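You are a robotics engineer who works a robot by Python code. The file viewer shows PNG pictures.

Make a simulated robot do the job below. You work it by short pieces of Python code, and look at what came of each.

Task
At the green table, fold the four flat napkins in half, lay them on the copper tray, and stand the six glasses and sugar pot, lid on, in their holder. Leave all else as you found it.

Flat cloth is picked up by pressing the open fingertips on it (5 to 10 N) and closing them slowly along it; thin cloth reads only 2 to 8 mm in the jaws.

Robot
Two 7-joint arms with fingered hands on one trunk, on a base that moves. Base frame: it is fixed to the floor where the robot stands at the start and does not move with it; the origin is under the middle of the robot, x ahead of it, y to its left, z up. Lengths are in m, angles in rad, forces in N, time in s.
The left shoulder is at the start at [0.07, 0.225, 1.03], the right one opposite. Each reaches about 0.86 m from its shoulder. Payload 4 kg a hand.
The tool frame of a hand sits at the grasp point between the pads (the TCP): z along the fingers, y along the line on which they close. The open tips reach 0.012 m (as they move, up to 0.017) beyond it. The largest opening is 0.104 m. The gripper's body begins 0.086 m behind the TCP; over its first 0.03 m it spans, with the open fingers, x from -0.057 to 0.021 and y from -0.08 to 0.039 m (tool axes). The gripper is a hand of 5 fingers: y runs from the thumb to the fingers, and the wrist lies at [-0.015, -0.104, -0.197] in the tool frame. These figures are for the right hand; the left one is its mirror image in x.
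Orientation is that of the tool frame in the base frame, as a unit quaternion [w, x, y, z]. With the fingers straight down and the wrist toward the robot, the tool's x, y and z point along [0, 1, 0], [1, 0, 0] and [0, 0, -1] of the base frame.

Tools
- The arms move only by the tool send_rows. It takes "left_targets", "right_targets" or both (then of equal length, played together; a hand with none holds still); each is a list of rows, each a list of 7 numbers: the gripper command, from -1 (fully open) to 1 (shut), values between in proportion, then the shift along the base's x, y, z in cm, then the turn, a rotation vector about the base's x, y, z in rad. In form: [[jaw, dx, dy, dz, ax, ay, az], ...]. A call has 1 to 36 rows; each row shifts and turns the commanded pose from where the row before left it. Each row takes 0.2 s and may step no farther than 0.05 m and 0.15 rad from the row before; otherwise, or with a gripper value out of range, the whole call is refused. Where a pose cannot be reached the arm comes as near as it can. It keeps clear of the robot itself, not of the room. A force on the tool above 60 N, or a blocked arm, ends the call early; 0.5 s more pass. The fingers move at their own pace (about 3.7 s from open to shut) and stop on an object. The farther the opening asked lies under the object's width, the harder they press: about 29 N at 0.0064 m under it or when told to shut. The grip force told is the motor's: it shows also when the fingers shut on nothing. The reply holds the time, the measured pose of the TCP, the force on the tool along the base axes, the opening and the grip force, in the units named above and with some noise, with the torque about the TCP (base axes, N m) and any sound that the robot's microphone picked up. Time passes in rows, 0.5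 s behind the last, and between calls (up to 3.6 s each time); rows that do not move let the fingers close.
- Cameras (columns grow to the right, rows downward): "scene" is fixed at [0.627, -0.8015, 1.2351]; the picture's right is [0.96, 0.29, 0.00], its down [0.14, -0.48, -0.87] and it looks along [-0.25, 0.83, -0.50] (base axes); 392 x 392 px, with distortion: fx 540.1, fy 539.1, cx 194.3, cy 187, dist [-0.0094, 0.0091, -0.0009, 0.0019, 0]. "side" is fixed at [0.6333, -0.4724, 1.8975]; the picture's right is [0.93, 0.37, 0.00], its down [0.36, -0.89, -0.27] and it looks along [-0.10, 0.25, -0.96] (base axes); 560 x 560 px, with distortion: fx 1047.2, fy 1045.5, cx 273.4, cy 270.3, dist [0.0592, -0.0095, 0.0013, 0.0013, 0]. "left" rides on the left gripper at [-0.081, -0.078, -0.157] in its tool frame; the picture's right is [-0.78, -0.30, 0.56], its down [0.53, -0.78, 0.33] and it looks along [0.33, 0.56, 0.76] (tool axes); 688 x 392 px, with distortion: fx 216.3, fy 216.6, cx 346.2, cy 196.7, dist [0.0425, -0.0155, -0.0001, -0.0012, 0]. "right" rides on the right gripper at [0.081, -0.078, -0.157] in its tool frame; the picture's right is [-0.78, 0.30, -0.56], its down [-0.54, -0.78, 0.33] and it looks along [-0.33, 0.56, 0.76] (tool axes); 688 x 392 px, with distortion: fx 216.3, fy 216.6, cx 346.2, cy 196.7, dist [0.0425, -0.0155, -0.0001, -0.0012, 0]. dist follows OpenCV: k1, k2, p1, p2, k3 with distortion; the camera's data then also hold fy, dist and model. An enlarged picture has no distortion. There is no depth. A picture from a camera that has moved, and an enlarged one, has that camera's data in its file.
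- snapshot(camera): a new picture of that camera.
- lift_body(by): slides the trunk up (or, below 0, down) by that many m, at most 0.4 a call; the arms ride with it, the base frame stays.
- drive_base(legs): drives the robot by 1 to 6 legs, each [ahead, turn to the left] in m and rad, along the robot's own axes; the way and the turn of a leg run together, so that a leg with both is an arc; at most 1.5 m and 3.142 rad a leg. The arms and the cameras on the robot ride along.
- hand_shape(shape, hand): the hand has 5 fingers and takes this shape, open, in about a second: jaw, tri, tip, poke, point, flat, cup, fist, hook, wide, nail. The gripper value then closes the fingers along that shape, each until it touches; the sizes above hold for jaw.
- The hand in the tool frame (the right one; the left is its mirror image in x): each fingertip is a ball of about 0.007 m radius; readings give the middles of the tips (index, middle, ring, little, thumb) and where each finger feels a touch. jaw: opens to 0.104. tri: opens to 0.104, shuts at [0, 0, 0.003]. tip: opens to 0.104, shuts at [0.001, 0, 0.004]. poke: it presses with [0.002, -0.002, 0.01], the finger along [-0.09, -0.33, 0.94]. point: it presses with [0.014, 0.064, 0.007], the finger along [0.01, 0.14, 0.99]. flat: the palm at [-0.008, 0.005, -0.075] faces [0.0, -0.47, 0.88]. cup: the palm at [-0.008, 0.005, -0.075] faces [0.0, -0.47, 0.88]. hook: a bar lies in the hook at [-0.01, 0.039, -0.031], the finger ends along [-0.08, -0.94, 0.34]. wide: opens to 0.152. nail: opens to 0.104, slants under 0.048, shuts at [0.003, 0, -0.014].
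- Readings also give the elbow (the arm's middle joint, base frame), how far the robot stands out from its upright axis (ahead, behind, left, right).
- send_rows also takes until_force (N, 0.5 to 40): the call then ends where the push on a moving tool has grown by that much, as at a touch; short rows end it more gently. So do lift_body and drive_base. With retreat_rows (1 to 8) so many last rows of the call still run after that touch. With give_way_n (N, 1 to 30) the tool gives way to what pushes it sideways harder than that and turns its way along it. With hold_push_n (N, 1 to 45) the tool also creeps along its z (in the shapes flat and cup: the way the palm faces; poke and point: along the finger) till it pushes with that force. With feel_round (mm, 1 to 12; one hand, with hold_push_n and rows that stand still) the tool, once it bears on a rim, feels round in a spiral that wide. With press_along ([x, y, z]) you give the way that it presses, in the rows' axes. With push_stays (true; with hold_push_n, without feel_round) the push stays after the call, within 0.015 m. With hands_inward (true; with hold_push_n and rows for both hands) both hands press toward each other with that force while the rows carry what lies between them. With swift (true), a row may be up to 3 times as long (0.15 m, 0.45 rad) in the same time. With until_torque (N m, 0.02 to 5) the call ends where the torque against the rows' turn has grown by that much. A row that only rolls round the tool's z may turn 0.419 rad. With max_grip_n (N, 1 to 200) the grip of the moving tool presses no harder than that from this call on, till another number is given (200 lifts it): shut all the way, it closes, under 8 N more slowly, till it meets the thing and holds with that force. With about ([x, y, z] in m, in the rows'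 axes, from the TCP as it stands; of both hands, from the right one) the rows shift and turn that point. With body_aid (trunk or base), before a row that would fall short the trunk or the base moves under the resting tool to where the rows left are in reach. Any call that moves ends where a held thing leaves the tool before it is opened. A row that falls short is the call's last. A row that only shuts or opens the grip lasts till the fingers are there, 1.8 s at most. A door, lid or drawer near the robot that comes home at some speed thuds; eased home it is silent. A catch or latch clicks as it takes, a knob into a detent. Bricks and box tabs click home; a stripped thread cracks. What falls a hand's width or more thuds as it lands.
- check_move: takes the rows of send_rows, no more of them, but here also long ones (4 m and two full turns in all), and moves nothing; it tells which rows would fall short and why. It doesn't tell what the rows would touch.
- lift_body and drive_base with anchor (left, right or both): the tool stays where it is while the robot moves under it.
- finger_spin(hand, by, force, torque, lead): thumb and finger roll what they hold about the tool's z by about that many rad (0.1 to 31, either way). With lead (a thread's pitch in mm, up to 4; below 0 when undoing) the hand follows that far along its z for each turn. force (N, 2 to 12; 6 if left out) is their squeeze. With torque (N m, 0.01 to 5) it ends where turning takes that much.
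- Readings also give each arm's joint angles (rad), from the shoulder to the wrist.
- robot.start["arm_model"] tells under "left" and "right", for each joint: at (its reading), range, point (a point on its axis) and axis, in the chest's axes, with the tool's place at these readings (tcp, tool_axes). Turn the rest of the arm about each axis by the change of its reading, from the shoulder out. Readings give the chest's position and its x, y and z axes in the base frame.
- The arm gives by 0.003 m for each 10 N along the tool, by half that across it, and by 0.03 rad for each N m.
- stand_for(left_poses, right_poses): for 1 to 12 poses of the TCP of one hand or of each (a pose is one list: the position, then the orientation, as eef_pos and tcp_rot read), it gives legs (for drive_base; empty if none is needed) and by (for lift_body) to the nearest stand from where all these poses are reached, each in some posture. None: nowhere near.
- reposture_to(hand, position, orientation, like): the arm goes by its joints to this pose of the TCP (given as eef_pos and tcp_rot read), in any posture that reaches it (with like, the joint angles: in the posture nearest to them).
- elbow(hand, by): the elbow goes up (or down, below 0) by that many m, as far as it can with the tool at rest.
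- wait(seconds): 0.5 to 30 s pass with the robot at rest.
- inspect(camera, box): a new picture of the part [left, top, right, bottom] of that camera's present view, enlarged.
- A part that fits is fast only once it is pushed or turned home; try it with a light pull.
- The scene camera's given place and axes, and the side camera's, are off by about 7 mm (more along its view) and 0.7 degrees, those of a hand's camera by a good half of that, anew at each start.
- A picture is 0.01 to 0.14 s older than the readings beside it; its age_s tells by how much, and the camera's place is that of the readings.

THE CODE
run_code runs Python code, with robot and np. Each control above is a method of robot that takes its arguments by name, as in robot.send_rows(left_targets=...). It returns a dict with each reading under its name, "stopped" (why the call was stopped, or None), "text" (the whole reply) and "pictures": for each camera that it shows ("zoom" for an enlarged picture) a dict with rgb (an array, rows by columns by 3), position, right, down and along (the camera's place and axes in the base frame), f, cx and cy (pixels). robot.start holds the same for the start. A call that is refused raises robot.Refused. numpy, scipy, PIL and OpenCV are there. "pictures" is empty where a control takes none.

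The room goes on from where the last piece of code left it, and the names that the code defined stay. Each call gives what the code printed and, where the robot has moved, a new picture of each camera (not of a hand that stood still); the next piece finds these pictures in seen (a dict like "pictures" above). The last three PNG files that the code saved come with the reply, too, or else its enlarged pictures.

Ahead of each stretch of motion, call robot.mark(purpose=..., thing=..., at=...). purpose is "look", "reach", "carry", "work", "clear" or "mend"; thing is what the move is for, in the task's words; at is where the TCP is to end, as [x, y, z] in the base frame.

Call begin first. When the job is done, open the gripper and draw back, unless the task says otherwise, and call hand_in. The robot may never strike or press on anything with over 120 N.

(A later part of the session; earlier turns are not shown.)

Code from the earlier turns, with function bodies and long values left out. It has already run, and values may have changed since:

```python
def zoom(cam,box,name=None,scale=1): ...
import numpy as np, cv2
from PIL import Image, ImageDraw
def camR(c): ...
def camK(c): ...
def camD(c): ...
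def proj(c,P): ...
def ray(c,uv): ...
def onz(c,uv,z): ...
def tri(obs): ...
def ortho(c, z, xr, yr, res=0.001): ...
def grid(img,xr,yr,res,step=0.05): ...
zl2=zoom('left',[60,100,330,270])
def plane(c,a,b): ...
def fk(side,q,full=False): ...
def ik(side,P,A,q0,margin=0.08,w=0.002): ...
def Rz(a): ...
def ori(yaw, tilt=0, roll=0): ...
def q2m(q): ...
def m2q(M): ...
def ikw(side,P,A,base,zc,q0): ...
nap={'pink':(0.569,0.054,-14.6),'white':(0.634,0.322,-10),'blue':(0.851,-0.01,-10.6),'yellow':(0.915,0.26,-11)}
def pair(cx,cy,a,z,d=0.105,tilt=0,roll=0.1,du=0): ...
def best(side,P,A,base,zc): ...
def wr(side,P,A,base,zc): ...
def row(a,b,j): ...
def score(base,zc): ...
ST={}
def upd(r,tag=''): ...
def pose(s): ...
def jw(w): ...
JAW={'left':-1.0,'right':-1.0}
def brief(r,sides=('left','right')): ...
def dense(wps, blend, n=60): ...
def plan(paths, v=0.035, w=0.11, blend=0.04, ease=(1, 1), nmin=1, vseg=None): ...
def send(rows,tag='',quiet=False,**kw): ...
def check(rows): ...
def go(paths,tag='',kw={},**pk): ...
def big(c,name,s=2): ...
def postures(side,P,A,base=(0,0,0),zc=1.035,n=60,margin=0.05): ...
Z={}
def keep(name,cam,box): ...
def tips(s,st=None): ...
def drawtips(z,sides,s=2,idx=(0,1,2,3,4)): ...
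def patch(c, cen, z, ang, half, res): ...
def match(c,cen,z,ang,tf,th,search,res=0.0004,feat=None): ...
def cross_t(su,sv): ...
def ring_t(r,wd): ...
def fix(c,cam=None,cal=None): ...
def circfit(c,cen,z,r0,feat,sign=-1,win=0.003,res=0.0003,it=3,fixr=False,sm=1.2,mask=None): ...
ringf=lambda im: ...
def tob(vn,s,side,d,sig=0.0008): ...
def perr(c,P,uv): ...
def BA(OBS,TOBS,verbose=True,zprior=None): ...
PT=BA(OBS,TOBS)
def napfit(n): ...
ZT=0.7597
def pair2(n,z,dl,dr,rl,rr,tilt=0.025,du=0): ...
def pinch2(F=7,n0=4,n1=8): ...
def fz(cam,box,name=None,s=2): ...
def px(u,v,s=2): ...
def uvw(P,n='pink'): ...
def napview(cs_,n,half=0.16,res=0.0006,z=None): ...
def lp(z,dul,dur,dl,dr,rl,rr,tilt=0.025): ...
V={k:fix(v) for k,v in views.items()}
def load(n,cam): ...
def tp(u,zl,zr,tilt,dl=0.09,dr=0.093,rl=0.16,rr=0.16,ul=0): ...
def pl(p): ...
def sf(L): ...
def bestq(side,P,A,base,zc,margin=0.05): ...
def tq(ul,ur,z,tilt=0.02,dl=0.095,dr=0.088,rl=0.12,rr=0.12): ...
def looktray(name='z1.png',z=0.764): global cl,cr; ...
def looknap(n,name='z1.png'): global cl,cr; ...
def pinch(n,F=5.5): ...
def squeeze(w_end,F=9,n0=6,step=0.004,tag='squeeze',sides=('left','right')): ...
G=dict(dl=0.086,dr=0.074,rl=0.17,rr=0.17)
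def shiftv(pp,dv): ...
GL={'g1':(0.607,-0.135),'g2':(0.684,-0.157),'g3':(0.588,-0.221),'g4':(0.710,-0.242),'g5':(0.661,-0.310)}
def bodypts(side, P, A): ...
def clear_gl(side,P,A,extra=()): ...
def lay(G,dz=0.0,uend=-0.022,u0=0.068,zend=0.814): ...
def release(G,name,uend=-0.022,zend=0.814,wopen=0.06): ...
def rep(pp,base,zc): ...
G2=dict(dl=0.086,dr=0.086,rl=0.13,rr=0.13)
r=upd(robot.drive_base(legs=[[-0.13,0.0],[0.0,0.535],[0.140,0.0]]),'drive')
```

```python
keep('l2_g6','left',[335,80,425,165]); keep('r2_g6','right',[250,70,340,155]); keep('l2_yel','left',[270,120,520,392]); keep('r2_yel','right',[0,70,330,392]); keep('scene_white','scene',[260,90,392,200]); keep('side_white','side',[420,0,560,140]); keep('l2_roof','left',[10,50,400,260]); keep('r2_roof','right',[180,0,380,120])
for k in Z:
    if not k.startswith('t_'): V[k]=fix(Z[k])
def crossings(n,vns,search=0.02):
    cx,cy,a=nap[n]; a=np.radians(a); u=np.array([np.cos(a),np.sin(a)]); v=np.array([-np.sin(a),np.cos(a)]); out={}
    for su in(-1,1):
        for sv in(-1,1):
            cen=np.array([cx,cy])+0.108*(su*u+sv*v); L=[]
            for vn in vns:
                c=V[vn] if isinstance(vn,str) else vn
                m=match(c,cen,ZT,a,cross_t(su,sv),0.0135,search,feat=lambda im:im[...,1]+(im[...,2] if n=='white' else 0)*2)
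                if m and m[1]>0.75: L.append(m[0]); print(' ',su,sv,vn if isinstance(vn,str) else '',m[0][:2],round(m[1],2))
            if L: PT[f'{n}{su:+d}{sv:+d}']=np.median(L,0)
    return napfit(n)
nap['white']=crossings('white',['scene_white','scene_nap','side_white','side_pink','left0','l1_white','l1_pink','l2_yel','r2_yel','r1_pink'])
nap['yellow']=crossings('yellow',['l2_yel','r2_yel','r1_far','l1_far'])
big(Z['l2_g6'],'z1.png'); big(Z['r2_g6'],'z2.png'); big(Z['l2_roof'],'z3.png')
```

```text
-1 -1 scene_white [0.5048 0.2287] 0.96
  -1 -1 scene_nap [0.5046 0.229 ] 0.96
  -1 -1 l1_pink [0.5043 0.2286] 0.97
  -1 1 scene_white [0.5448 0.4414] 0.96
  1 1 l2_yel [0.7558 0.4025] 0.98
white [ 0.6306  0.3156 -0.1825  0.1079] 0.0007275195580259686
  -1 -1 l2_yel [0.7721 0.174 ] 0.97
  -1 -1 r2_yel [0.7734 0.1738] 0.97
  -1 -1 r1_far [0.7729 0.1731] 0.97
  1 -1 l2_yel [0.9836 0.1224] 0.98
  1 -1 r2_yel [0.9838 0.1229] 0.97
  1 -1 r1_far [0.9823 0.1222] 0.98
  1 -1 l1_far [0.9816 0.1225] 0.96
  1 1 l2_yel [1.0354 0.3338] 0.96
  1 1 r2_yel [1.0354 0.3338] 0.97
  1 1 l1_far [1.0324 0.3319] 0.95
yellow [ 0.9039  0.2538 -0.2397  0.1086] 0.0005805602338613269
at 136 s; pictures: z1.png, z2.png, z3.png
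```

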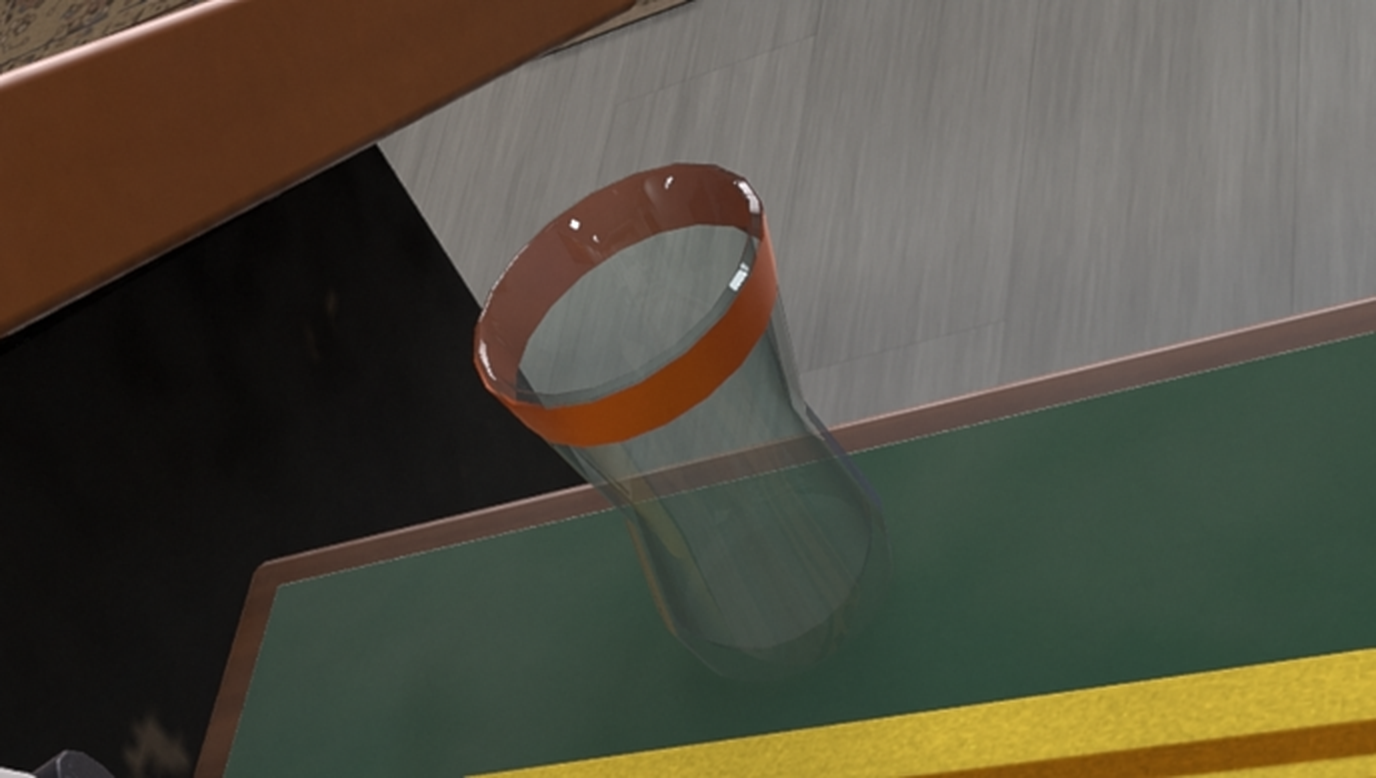

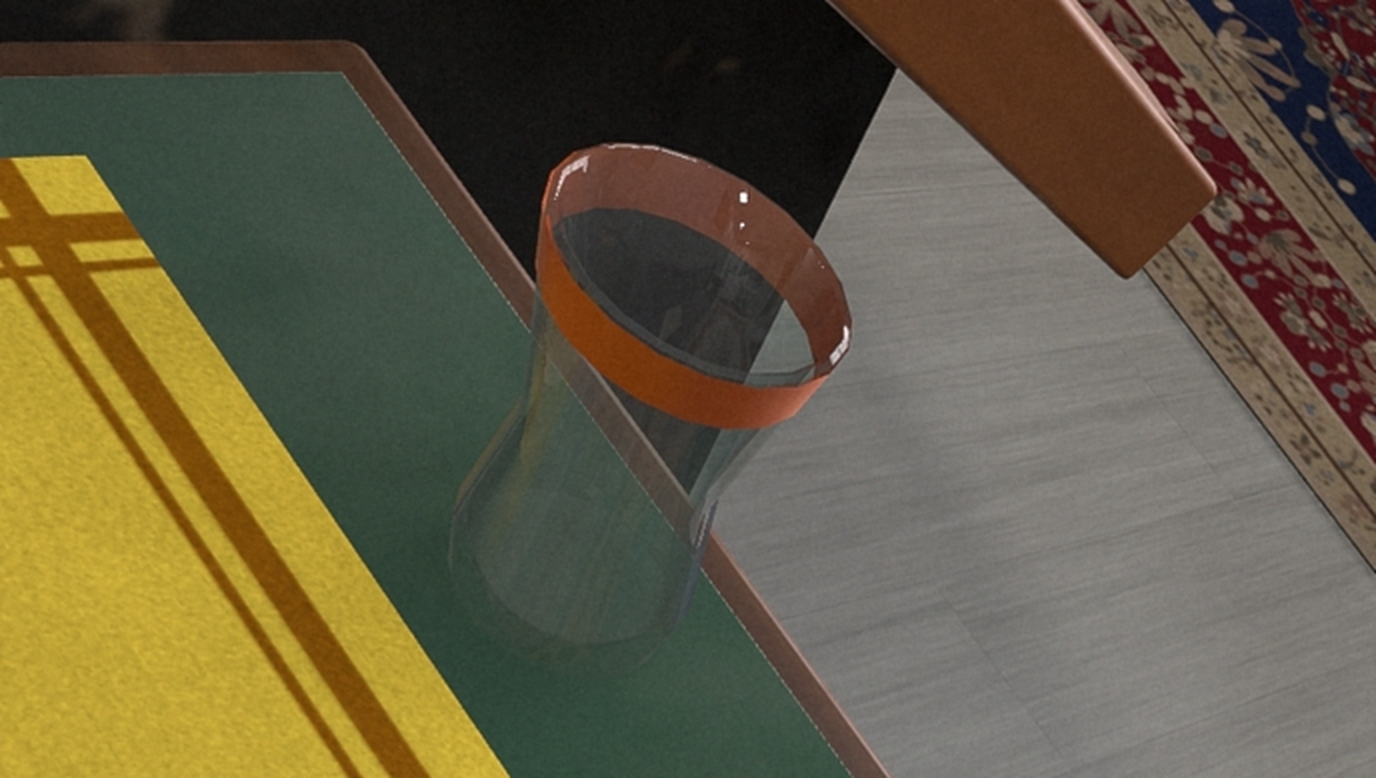

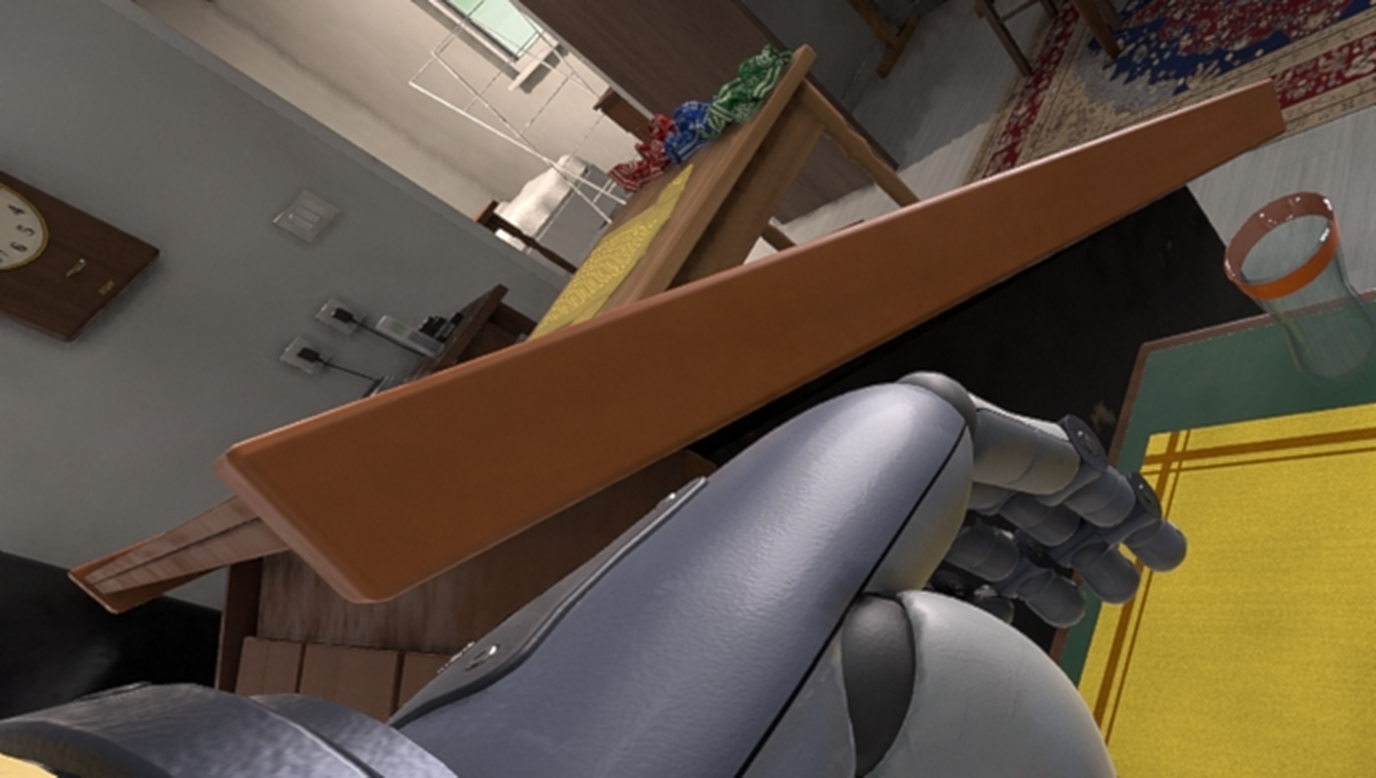

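```python
zl2f=fix(dict(zl2,cam='left'))
print('peak top',tri([(V['l2_roof'],px(228,452)),(zl2f,px(342,580))]))
print('peak low',tri([(V['l2_roof'],px(365,602)),(zl2f,px(385,622))]))
print('far eave',tri([(V['l2_roof'],px(1270,80)),(zl2f,px(1030,73)),(V['r2_g6'],px(1213,185))]))
tiles=[patch(V[vn],(1.065,0.218),0.84,0,0.05,0.00025)[0] for vn in('l2_g6','r2_g6','l1_g6')]
Image.fromarray(np.hstack(tiles)).save('z1.png')
```

```text
peak top (array([0.8918, 0.4451, 1.037 ]), [0.0005597171130050907, 0.0005597171130054064])
peak low (array([0.8654, 0.4363, 1.0093]), [0.009917103906920653, 0.009917103906920383])
far eave (array([1.5566, 0.2977, 0.6577]), [0.0014222064243129577, 0.0024495819398434706, 0.002161968731230489])
at 136 s; pictures: z1.png
```

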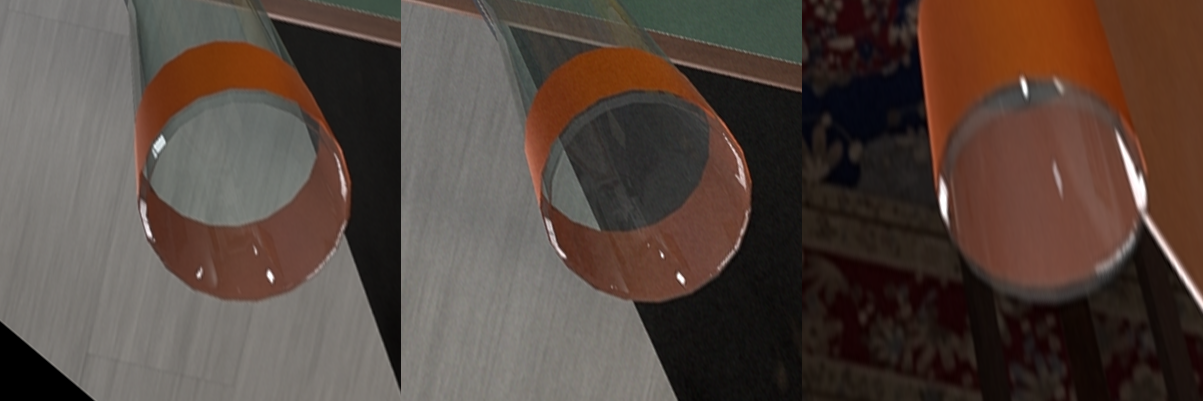

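```python
GL['g6']=(1.0638,0.229)
jo=jw(0.056); WK=(0.092,0.092,0.06,0.06)
b=pair2('white',0.835,*WK,tilt=0.03,du=0.015); c=pair2('white',ZT+0.016,*WK,tilt=0.02)
robot.mark(purpose='reach',thing='white napkin',at=[float(x) for x in c['right'][0]])
r=go({s:[b[s]+(jo,),c[s]+(jo,)] for s in b},'white_down',vseg=[0.032,0.016],blend=0.04)
print(r['left_elbow'],r['right_elbow'],uvw(tips('left'),'white'),uvw(tips('right'),'white'))
robot.mark(purpose='work',thing='white napkin',at=[float(x) for x in c['right'][0]-[0,0,0.004]])
js=[jo]*6+[jw(0.0525)]*4+[jw(0.049)]*4
rr=[[float(j),0,0,0,0,0,0] for j in js]
r=send({'left_targets':rr,'right_targets':rr},'white1',hold_push_n=6,max_grip_n=5)
print(uvw(tips('left'),'white'),uvw(tips('right'),'white'))
looknap('white','z1.png'); b=fz('right',[0,30,400,330],'z2.png',2); c=fz('scene',[270,80,392,190],'z3.png',2.5)
```

```text
t 139.5 stopped: None
  left [0.6482, 0.4066, 0.7749] [0.027, 0.768, 0.64, -0.015] F [1.4, 1.2, -0.5] w 0.0576 g 0.0
  right [0.6148, 0.2255, 0.7751] [-0.011, 0.769, 0.639, 0.03] F [1.0, -1.5, 2.1] w 0.0564 g 0.1
  > left joints allow a turn about the tool's z of: [3.142, -2.618]
  > right joints allow a turn about the tool's z of: [1.222, -1.745]
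  > robot x, y, heading: [0.1527, 0.0718, 0.2]
  > stops so far: 1
  err left [ 0.9  0.5 -0.8] [ 0.002 -0.003  0.002]
  err right [ 0.9  0.3 -0.6] [-0.    -0.001 -0.002]
[0.2651, 0.559, 0.884] [0.58, -0.045, 1.109] [[ 0.0354  0.0868  0.0121]
 [ 0.0369  0.1033  0.0115]
 [ 0.0377  0.1211  0.0145]
 [ 0.0385  0.136   0.0256]
 [-0.0352  0.0928  0.0118]] [[ 0.0365 -0.0854  0.0123]
 [ 0.0359 -0.1026  0.0117]
 [ 0.0373 -0.1197  0.0144]
 [ 0.0391 -0.1343  0.0261]
 [-0.0354 -0.0915  0.0112]]
t 142.0 stopped: stopped in row 10 (left hand): the held thing left the tool; the commanded pose is now the measured one
  left [0.6484, 0.4063, 0.7728] [0.025, 0.769, 0.639, -0.016] F [1.0, 0.6, 2.1] w 0.0516 g 0.0
  right [0.6136, 0.2261, 0.7728] [-0.013, 0.768, 0.639, 0.029] F [-0.2, -1.3, 4.8] w 0.0415 g 1.9
  > left_mean force: [0.43, 1.14, 4.74]
  > right_mean force: [0.71, -0.59, 4.65]
  > left joints allow a turn about the tool's z of: [3.142, -2.618]
  > right joints allow a turn about the tool's z of: [1.222, -1.745]
  > robot x, y, heading: [0.1527, 0.0718, 0.198]
  > stops so far: 1
  > stopped in row 10 (left hand): the held thing left the tool; the commanded pose is now the measured one
[[ 0.0341  0.0865  0.0098]
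 [ 0.0346  0.1035  0.0091]
 [ 0.0354  0.1205  0.012 ]
 [ 0.0366  0.1356  0.0227]
 [-0.0329  0.093   0.0103]] [[ 0.0266 -0.0855  0.0096]
 [ 0.0281 -0.1017  0.0086]
 [ 0.0242 -0.119   0.0122]
 [ 0.0248 -0.1342  0.0236]
 [-0.0293 -0.0913  0.0094]]
at 142 s; pictures: scene, right, left, side, z1.png, z2.png, z3.png
```

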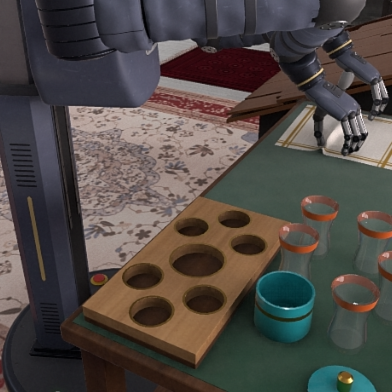

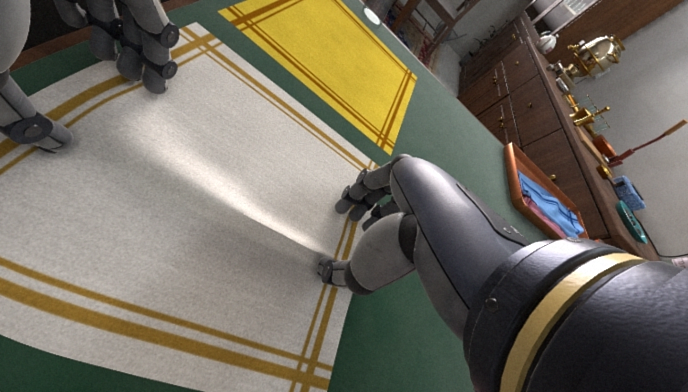

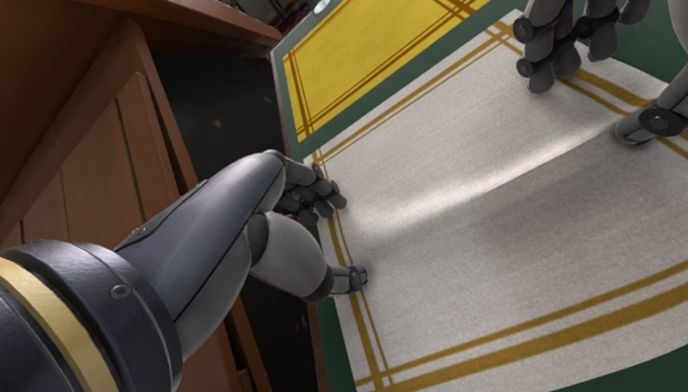

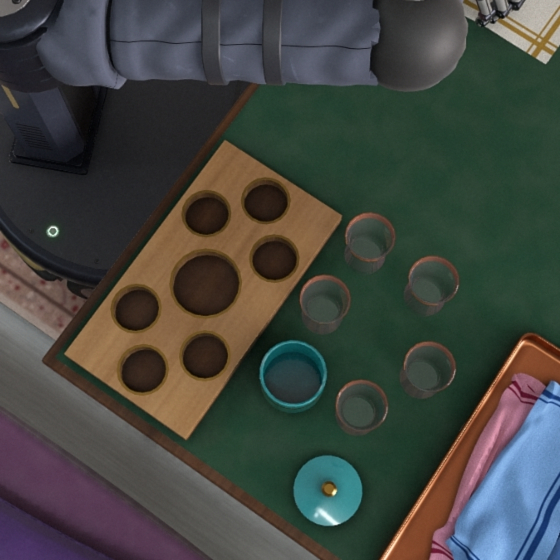

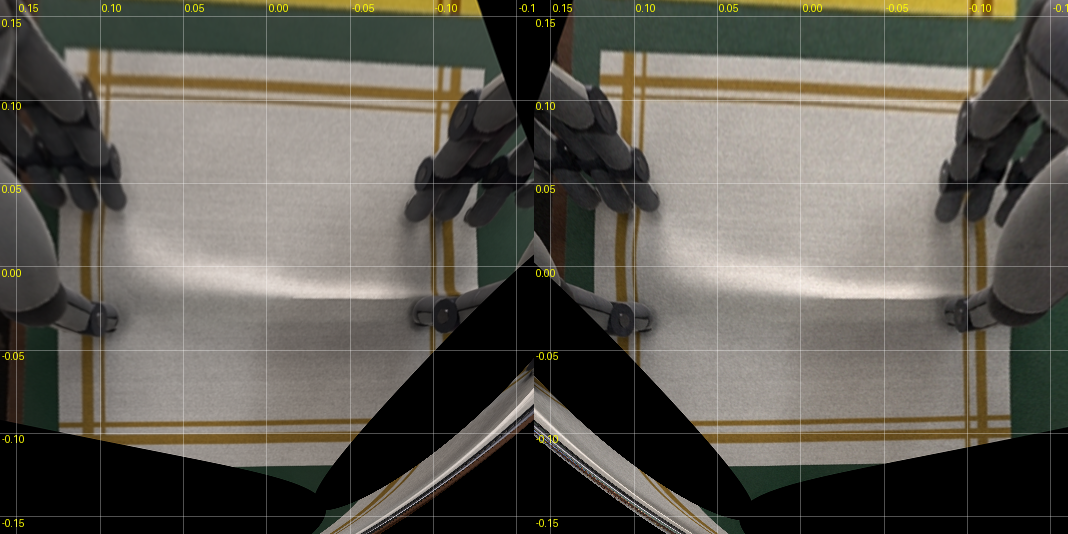

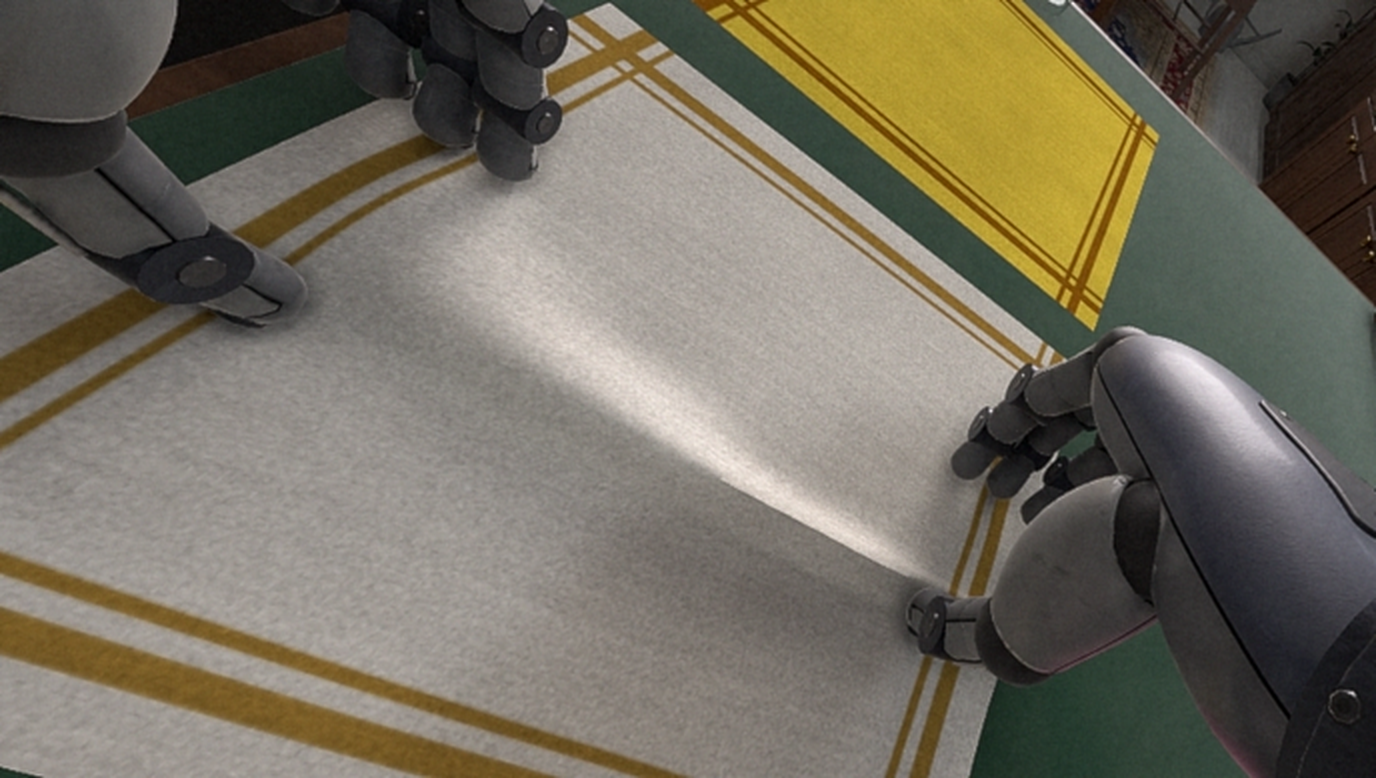

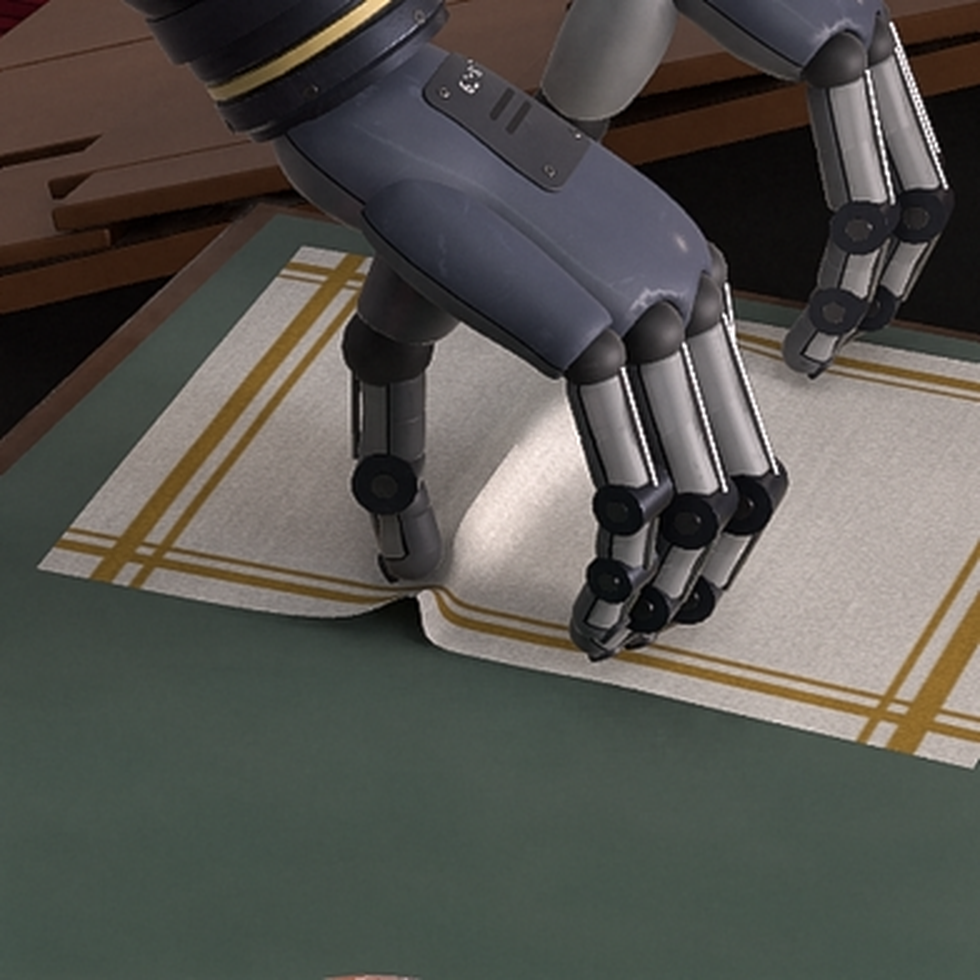

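```python
def creep(sides,w_end,F=6,grip=5,n0=3,w0=None,step=0.004,maxit=6):
    cmd={s:(w0[s] if w0 else min(ST[s+'_gripper_width']+0.001,(1-JAW[s])*0.052)) for s in sides}
    for it in range(maxit):
        n=int(np.ceil((max(cmd.values())-w_end)/step-1e-6))
        if n<=0: break
        rows={}
        for s in sides:
            ws=[cmd[s]]*n0; c_=cmd[s]
            for k in range(n):
                lead=max(cmd.values())-step*(k+1)
                if c_-max(lead,w_end)>=0.003 or (k==n-1 and c_>w_end): c_=max(lead,w_end)
                ws+=[c_]*2
            rows[s+'_targets']=[[jw(w_),0,0,0,0,0,0] for w_ in ws[:36]]
        r=send(rows,'creep',quiet=True,hold_push_n=F,max_grip_n=grip)
        print('creep',r['time_s'],r['stopped'] and r['stopped'][:32],[(ST[s+'_gripper_width'],ST[s+'_grip_force'],ST[s+'_contact_force'][2]) for s in sides])
        if not r['stopped']: break
        k=int(r['stopped'].split('row ')[1].split()[0].strip(':'))
        for s in sides:
            JAW[s]=rows[s+'_targets'][k-1][0]; cmd[s]=min((1-JAW[s])*0.052,ST[s+'_gripper_width']+0.001)
        n0=2
    return r
uw=Rz(np.radians(nap['white'][2]))[:,0]; j6=jw(0.064); d=[float(x) for x in -uw*0.25]
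robot.mark(purpose='work',thing='white napkin',at=[float(x) for x in pose('right')[0]-uw*0.005])
r=send({'right_targets':[[jw(0.0525),0,0,0.4,0,0,0],[j6,d[0],d[1],0.1,0,0,0],[j6,d[0],d[1],0,0,0,0],[j6,0,0,-0.35,0,0,0]]},'ease')
JAW['left']=jw(0.0525)
r=creep(('left','right'),0.032,n0=5,w0={'left':0.0525,'right':0.064})
print(uvw(tips('left'),'white'),uvw(tips('right'),'white'))
looknap('white','z1.png'); b=fz('right',[0,30,400,330],'z2.png',2); c=fz('scene',[270,80,392,190],'z3.png',2.5)
```

```text
t 143.3 stopped: None
  right [0.6087, 0.2275, 0.7737] [-0.013, 0.768, 0.639, 0.029] F [0.1, -0.4, 1.1] w 0.0643 g 0.1
  > right joints allow a turn about the tool's z of: [1.222, -1.745]
  > robot x, y, heading: [0.1527, 0.0718, 0.2]
  > stops so far: 1
creep 148.2 None [(0.0286, 1.6, 4.8), (0.0269, 1.4, 5.5)]
[[ 0.0225  0.0867  0.0093]
 [ 0.0242  0.1029  0.0093]
 [ 0.0186  0.1193  0.0108]
 [ 0.0212  0.1357  0.0224]
 [-0.0174  0.0914  0.0104]] [[ 0.0145 -0.0844  0.0094]
 [ 0.0178 -0.1023  0.0091]
 [ 0.0114 -0.1185  0.0111]
 [ 0.0132 -0.1336  0.0224]
 [-0.0214 -0.0901  0.0093]]
at 148 s; pictures: scene, right, left, side, z1.png, z2.png, z3.png
```

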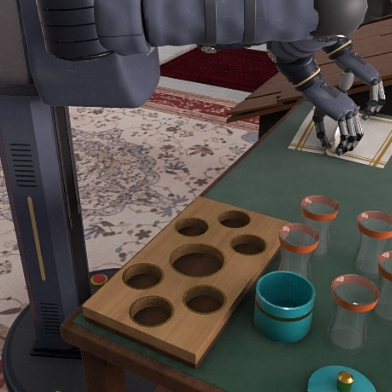

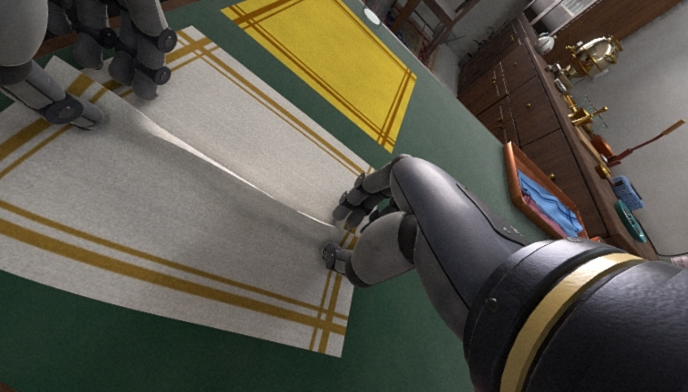

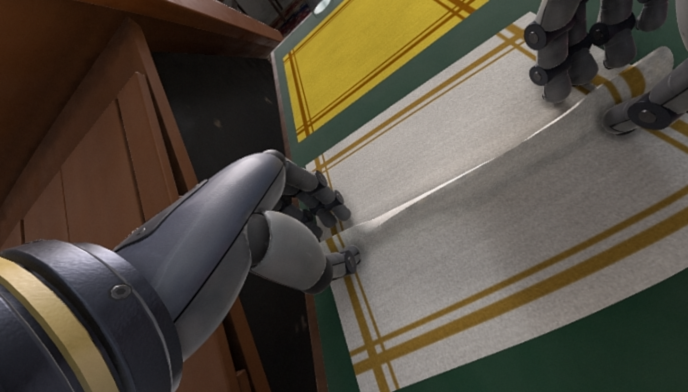

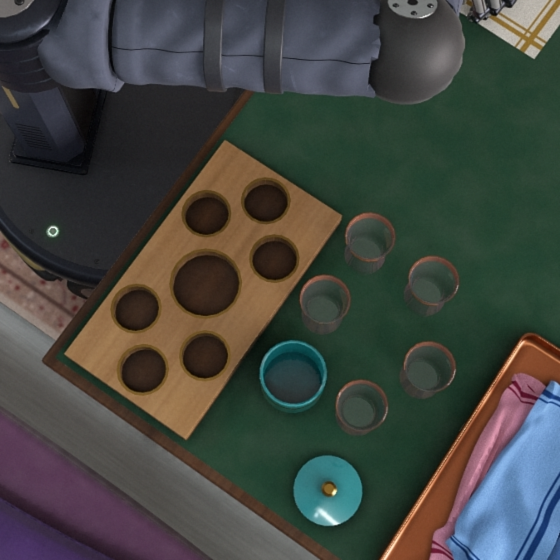

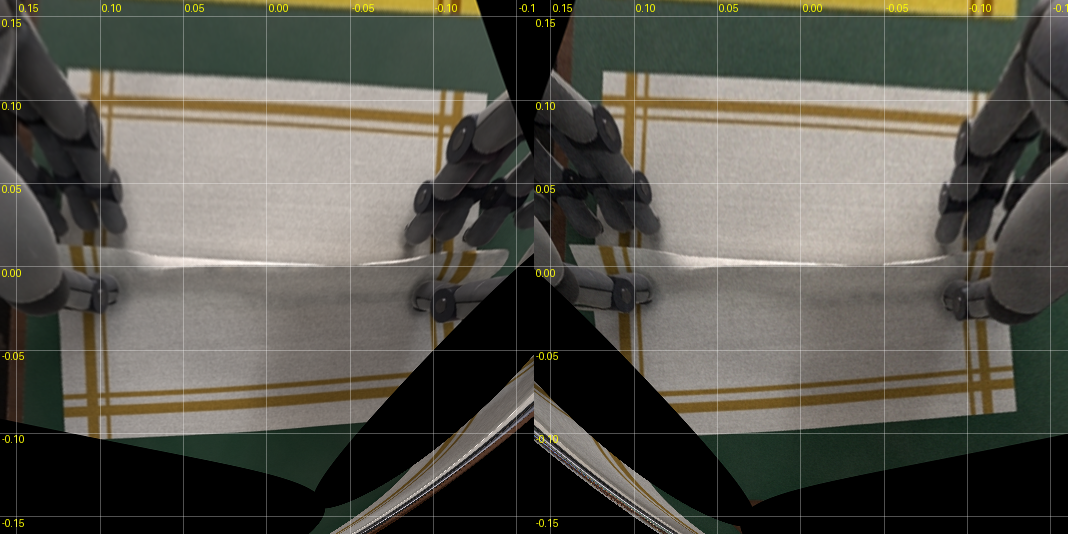

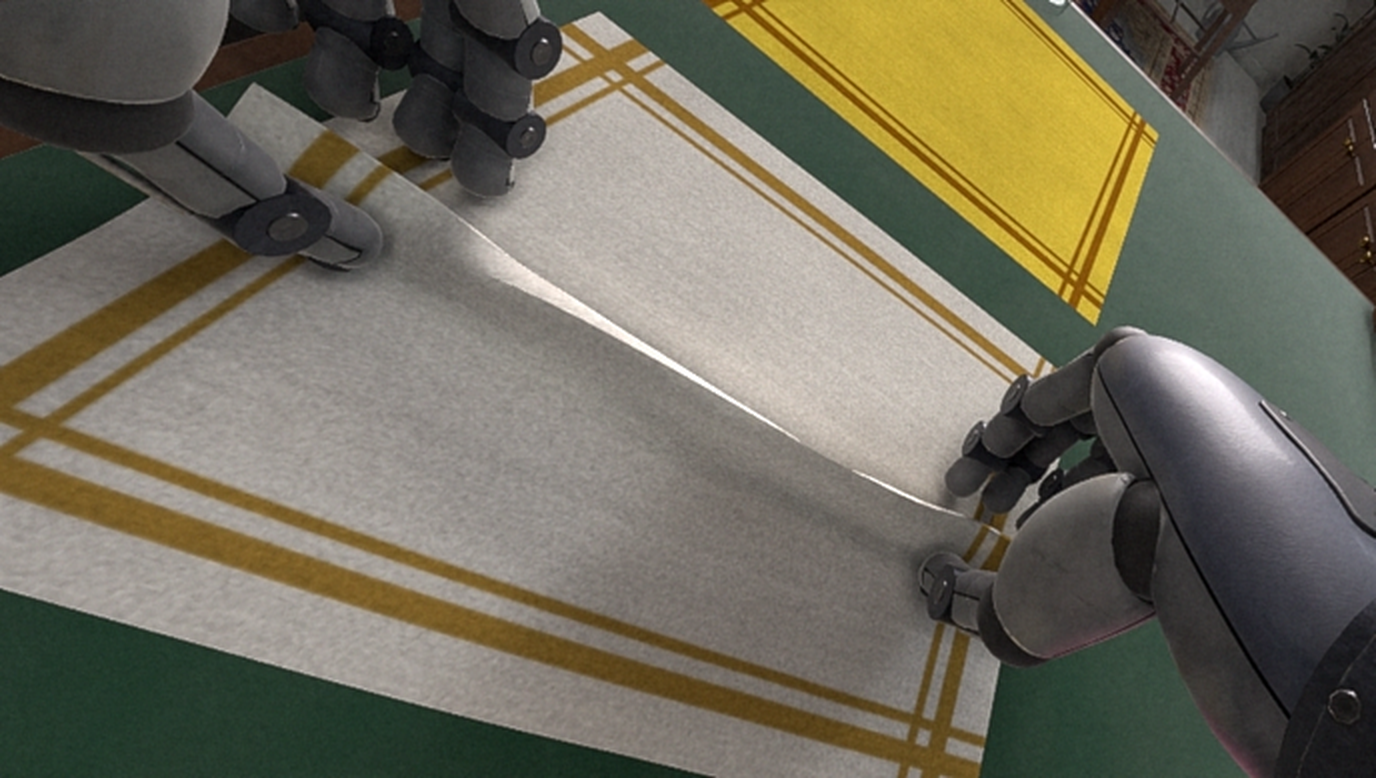

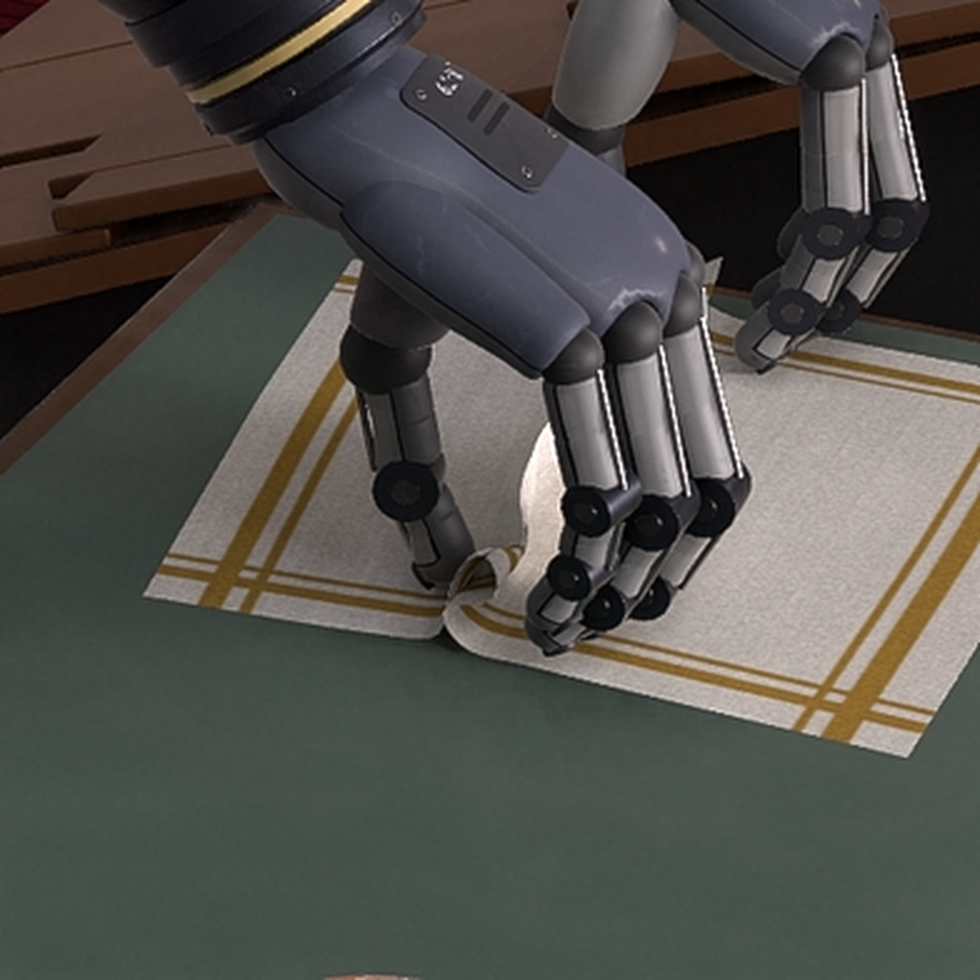

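```python
r=creep(('left','right'),0.012,n0=2)
rr=[[jw(0.008),0,0,0,0,0,0]]+[[1,0,0,0,0,0,0]]*4
r=send({'left_targets':rr,'right_targets':rr},'shut',hold_push_n=5,max_grip_n=14)
if r['stopped']: r=send({'left_targets':rr[1:3],'right_targets':rr[1:3]},'shut',max_grip_n=14)
looknap('white','z1.png'); c=fz('scene',[270,80,392,190],'z2.png',2.5)
print(uvw(pose('left')[0],'white'),uvw(pose('right')[0],'white'))
if min(ST['left_grip_force'],ST['right_grip_force'])>8:
    a=pair2('white',0.82,0.092,0.091,0.1,0.1,tilt=0.05,du=-0.003); b=pair2('white',0.965,0.092,0.091,0.12,0.12,tilt=0.2,du=0.01)
    v_=Rz(np.radians(nap['white'][2]))[:,1]; b={s:(b[s][0]-v_*0.04,b[s][1]) for s in b}
    robot.mark(purpose='work',thing='white napkin',at=[float(x) for x in b['right'][0]])
    r=go({s:[a[s]+(1,),b[s]+(1,)] for s in a},'lift',vseg=[0.011,0.02],w=0.05,blend=0.02)
    print(r['left_elbow'],r['right_elbow'])
    c=fz('scene',[250,0,392,150],'z3.png',2.5)
```

```text
creep 151.7 None [(0.019, 4.9, 5.5), (0.0202, 5.5, 3.6)]
t 153.4 stopped: None
  left [0.6489, 0.4062, 0.7712] [0.03, 0.768, 0.639, -0.013] F [2.1, 0.5, 5.7] w 0.0084 g 13.5
  right [0.6096, 0.2274, 0.7707] [-0.011, 0.768, 0.639, 0.031] F [1.3, 0.0, 6.2] w 0.0094 g 13.8
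  > left_mean force: [2.92, -0.04, 5.35]
  > right_mean force: [2.07, -0.54, 4.78]
  > left joints allow a turn about the tool's z of: [3.142, -1.396]
  > right joints allow a turn about the tool's z of: [1.222, -1.745]
  > robot x, y, heading: [0.1527, 0.0718, 0.2]
  > stops so far: 1
[[0.0016 0.0924 0.0115]] [[-0.0046 -0.0906  0.011 ]]
t 157.3 stopped: None
  left [0.6493, 0.3648, 0.9605] [0.111, 0.767, 0.632, 0.014] F [-0.6, 0.6, -1.2] w 0.0029 g 14.1
  right [0.6157, 0.1854, 0.9624] [0.035, 0.76, 0.64, 0.106] F [1.5, -0.3, -0.1] w 0.0041 g 13.7
  > left joints allow a turn about the tool's z of: [3.316, -2.443]
  > right joints allow a turn about the tool's z of: [1.047, -4.712]
  > robot x, y, heading: [0.1527, 0.0718, 0.2]
  > stops so far: 1
  err left [-0.6 -0.2 -4.5] [0.001 0.011 0.001]
  err right [-0.9  0.4 -2.6] [ 0.001  0.01  -0.   ]
[0.32, 0.565, 0.931] [0.567, -0.113, 1.206]
at 158 s; pictures: scene, right, left, side, z1.png, z2.png, z3.png
```

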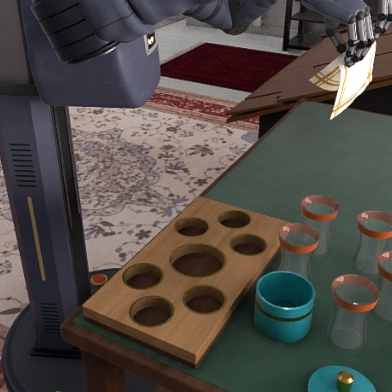

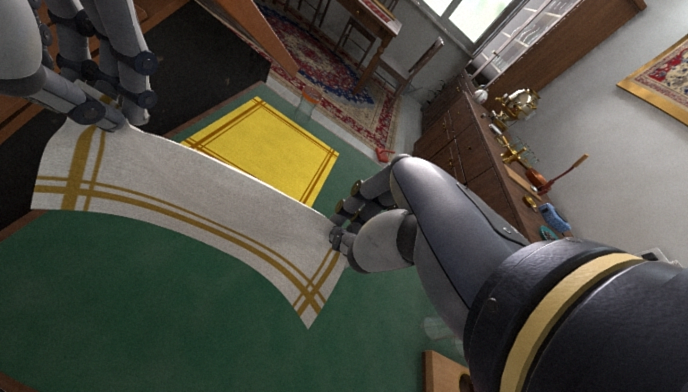

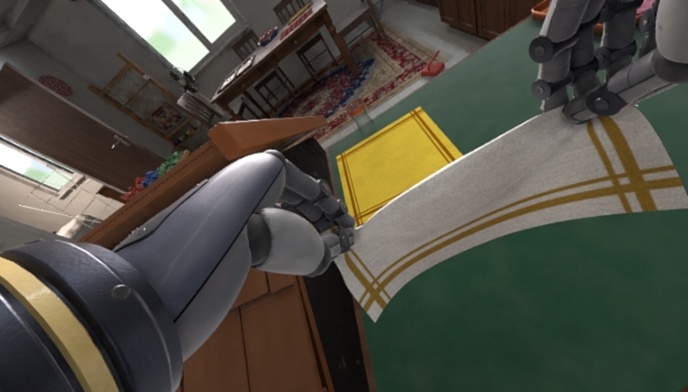

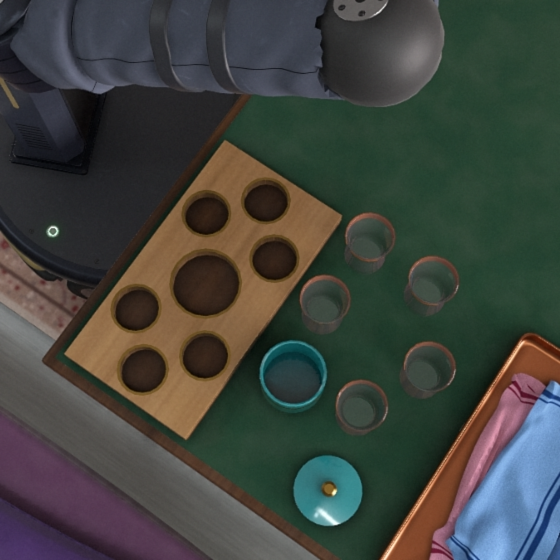

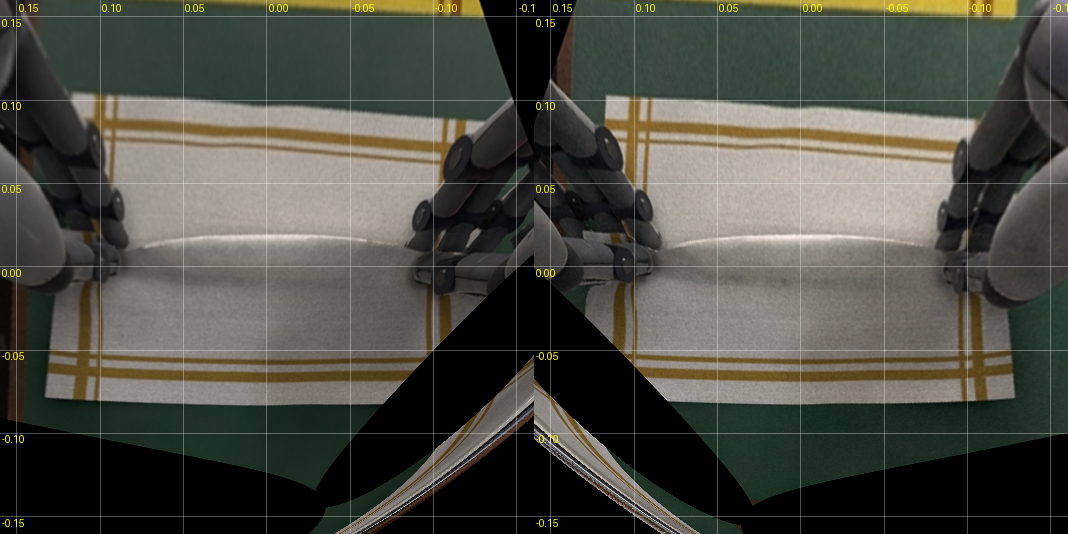

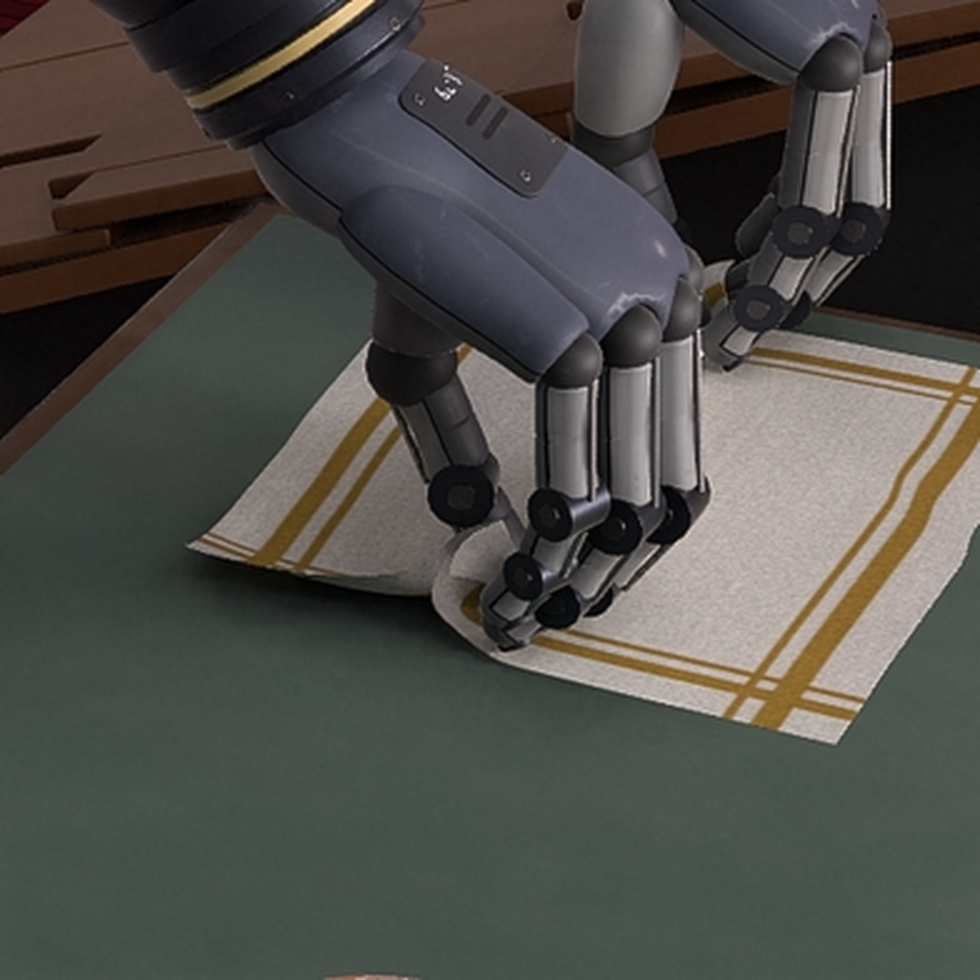

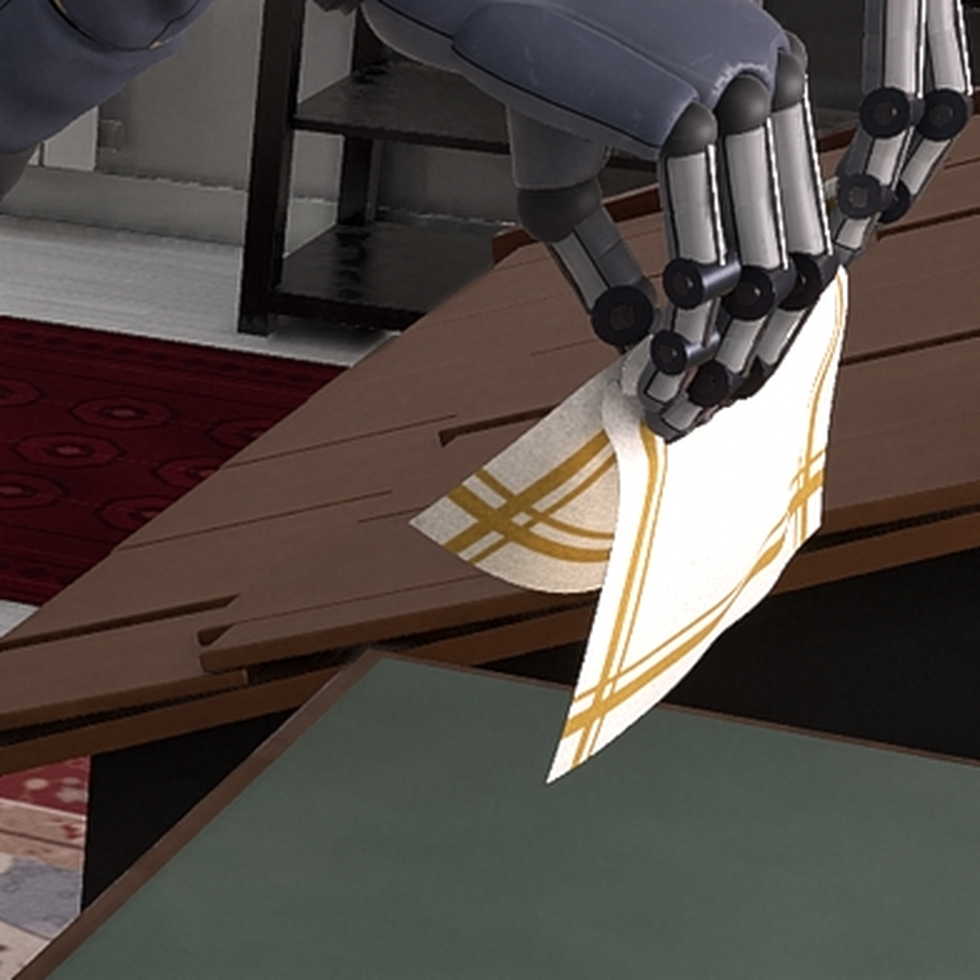

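```python
import inspect as ins
S={}
for cam in ('scene','side','left','right'):
    S[cam]=robot.snapshot(camera=cam)['pictures'][cam]
big(S['scene'],'a.png',2.2); big(S['side'],'b.png',1.6)
Image.fromarray(np.vstack([S['left']['rgb'],S['right']['rgb']])).resize((1032,1176),Image.LANCZOS).save('c.png')
```

```text
at 158 s; pictures: a.png, b.png, c.png
```

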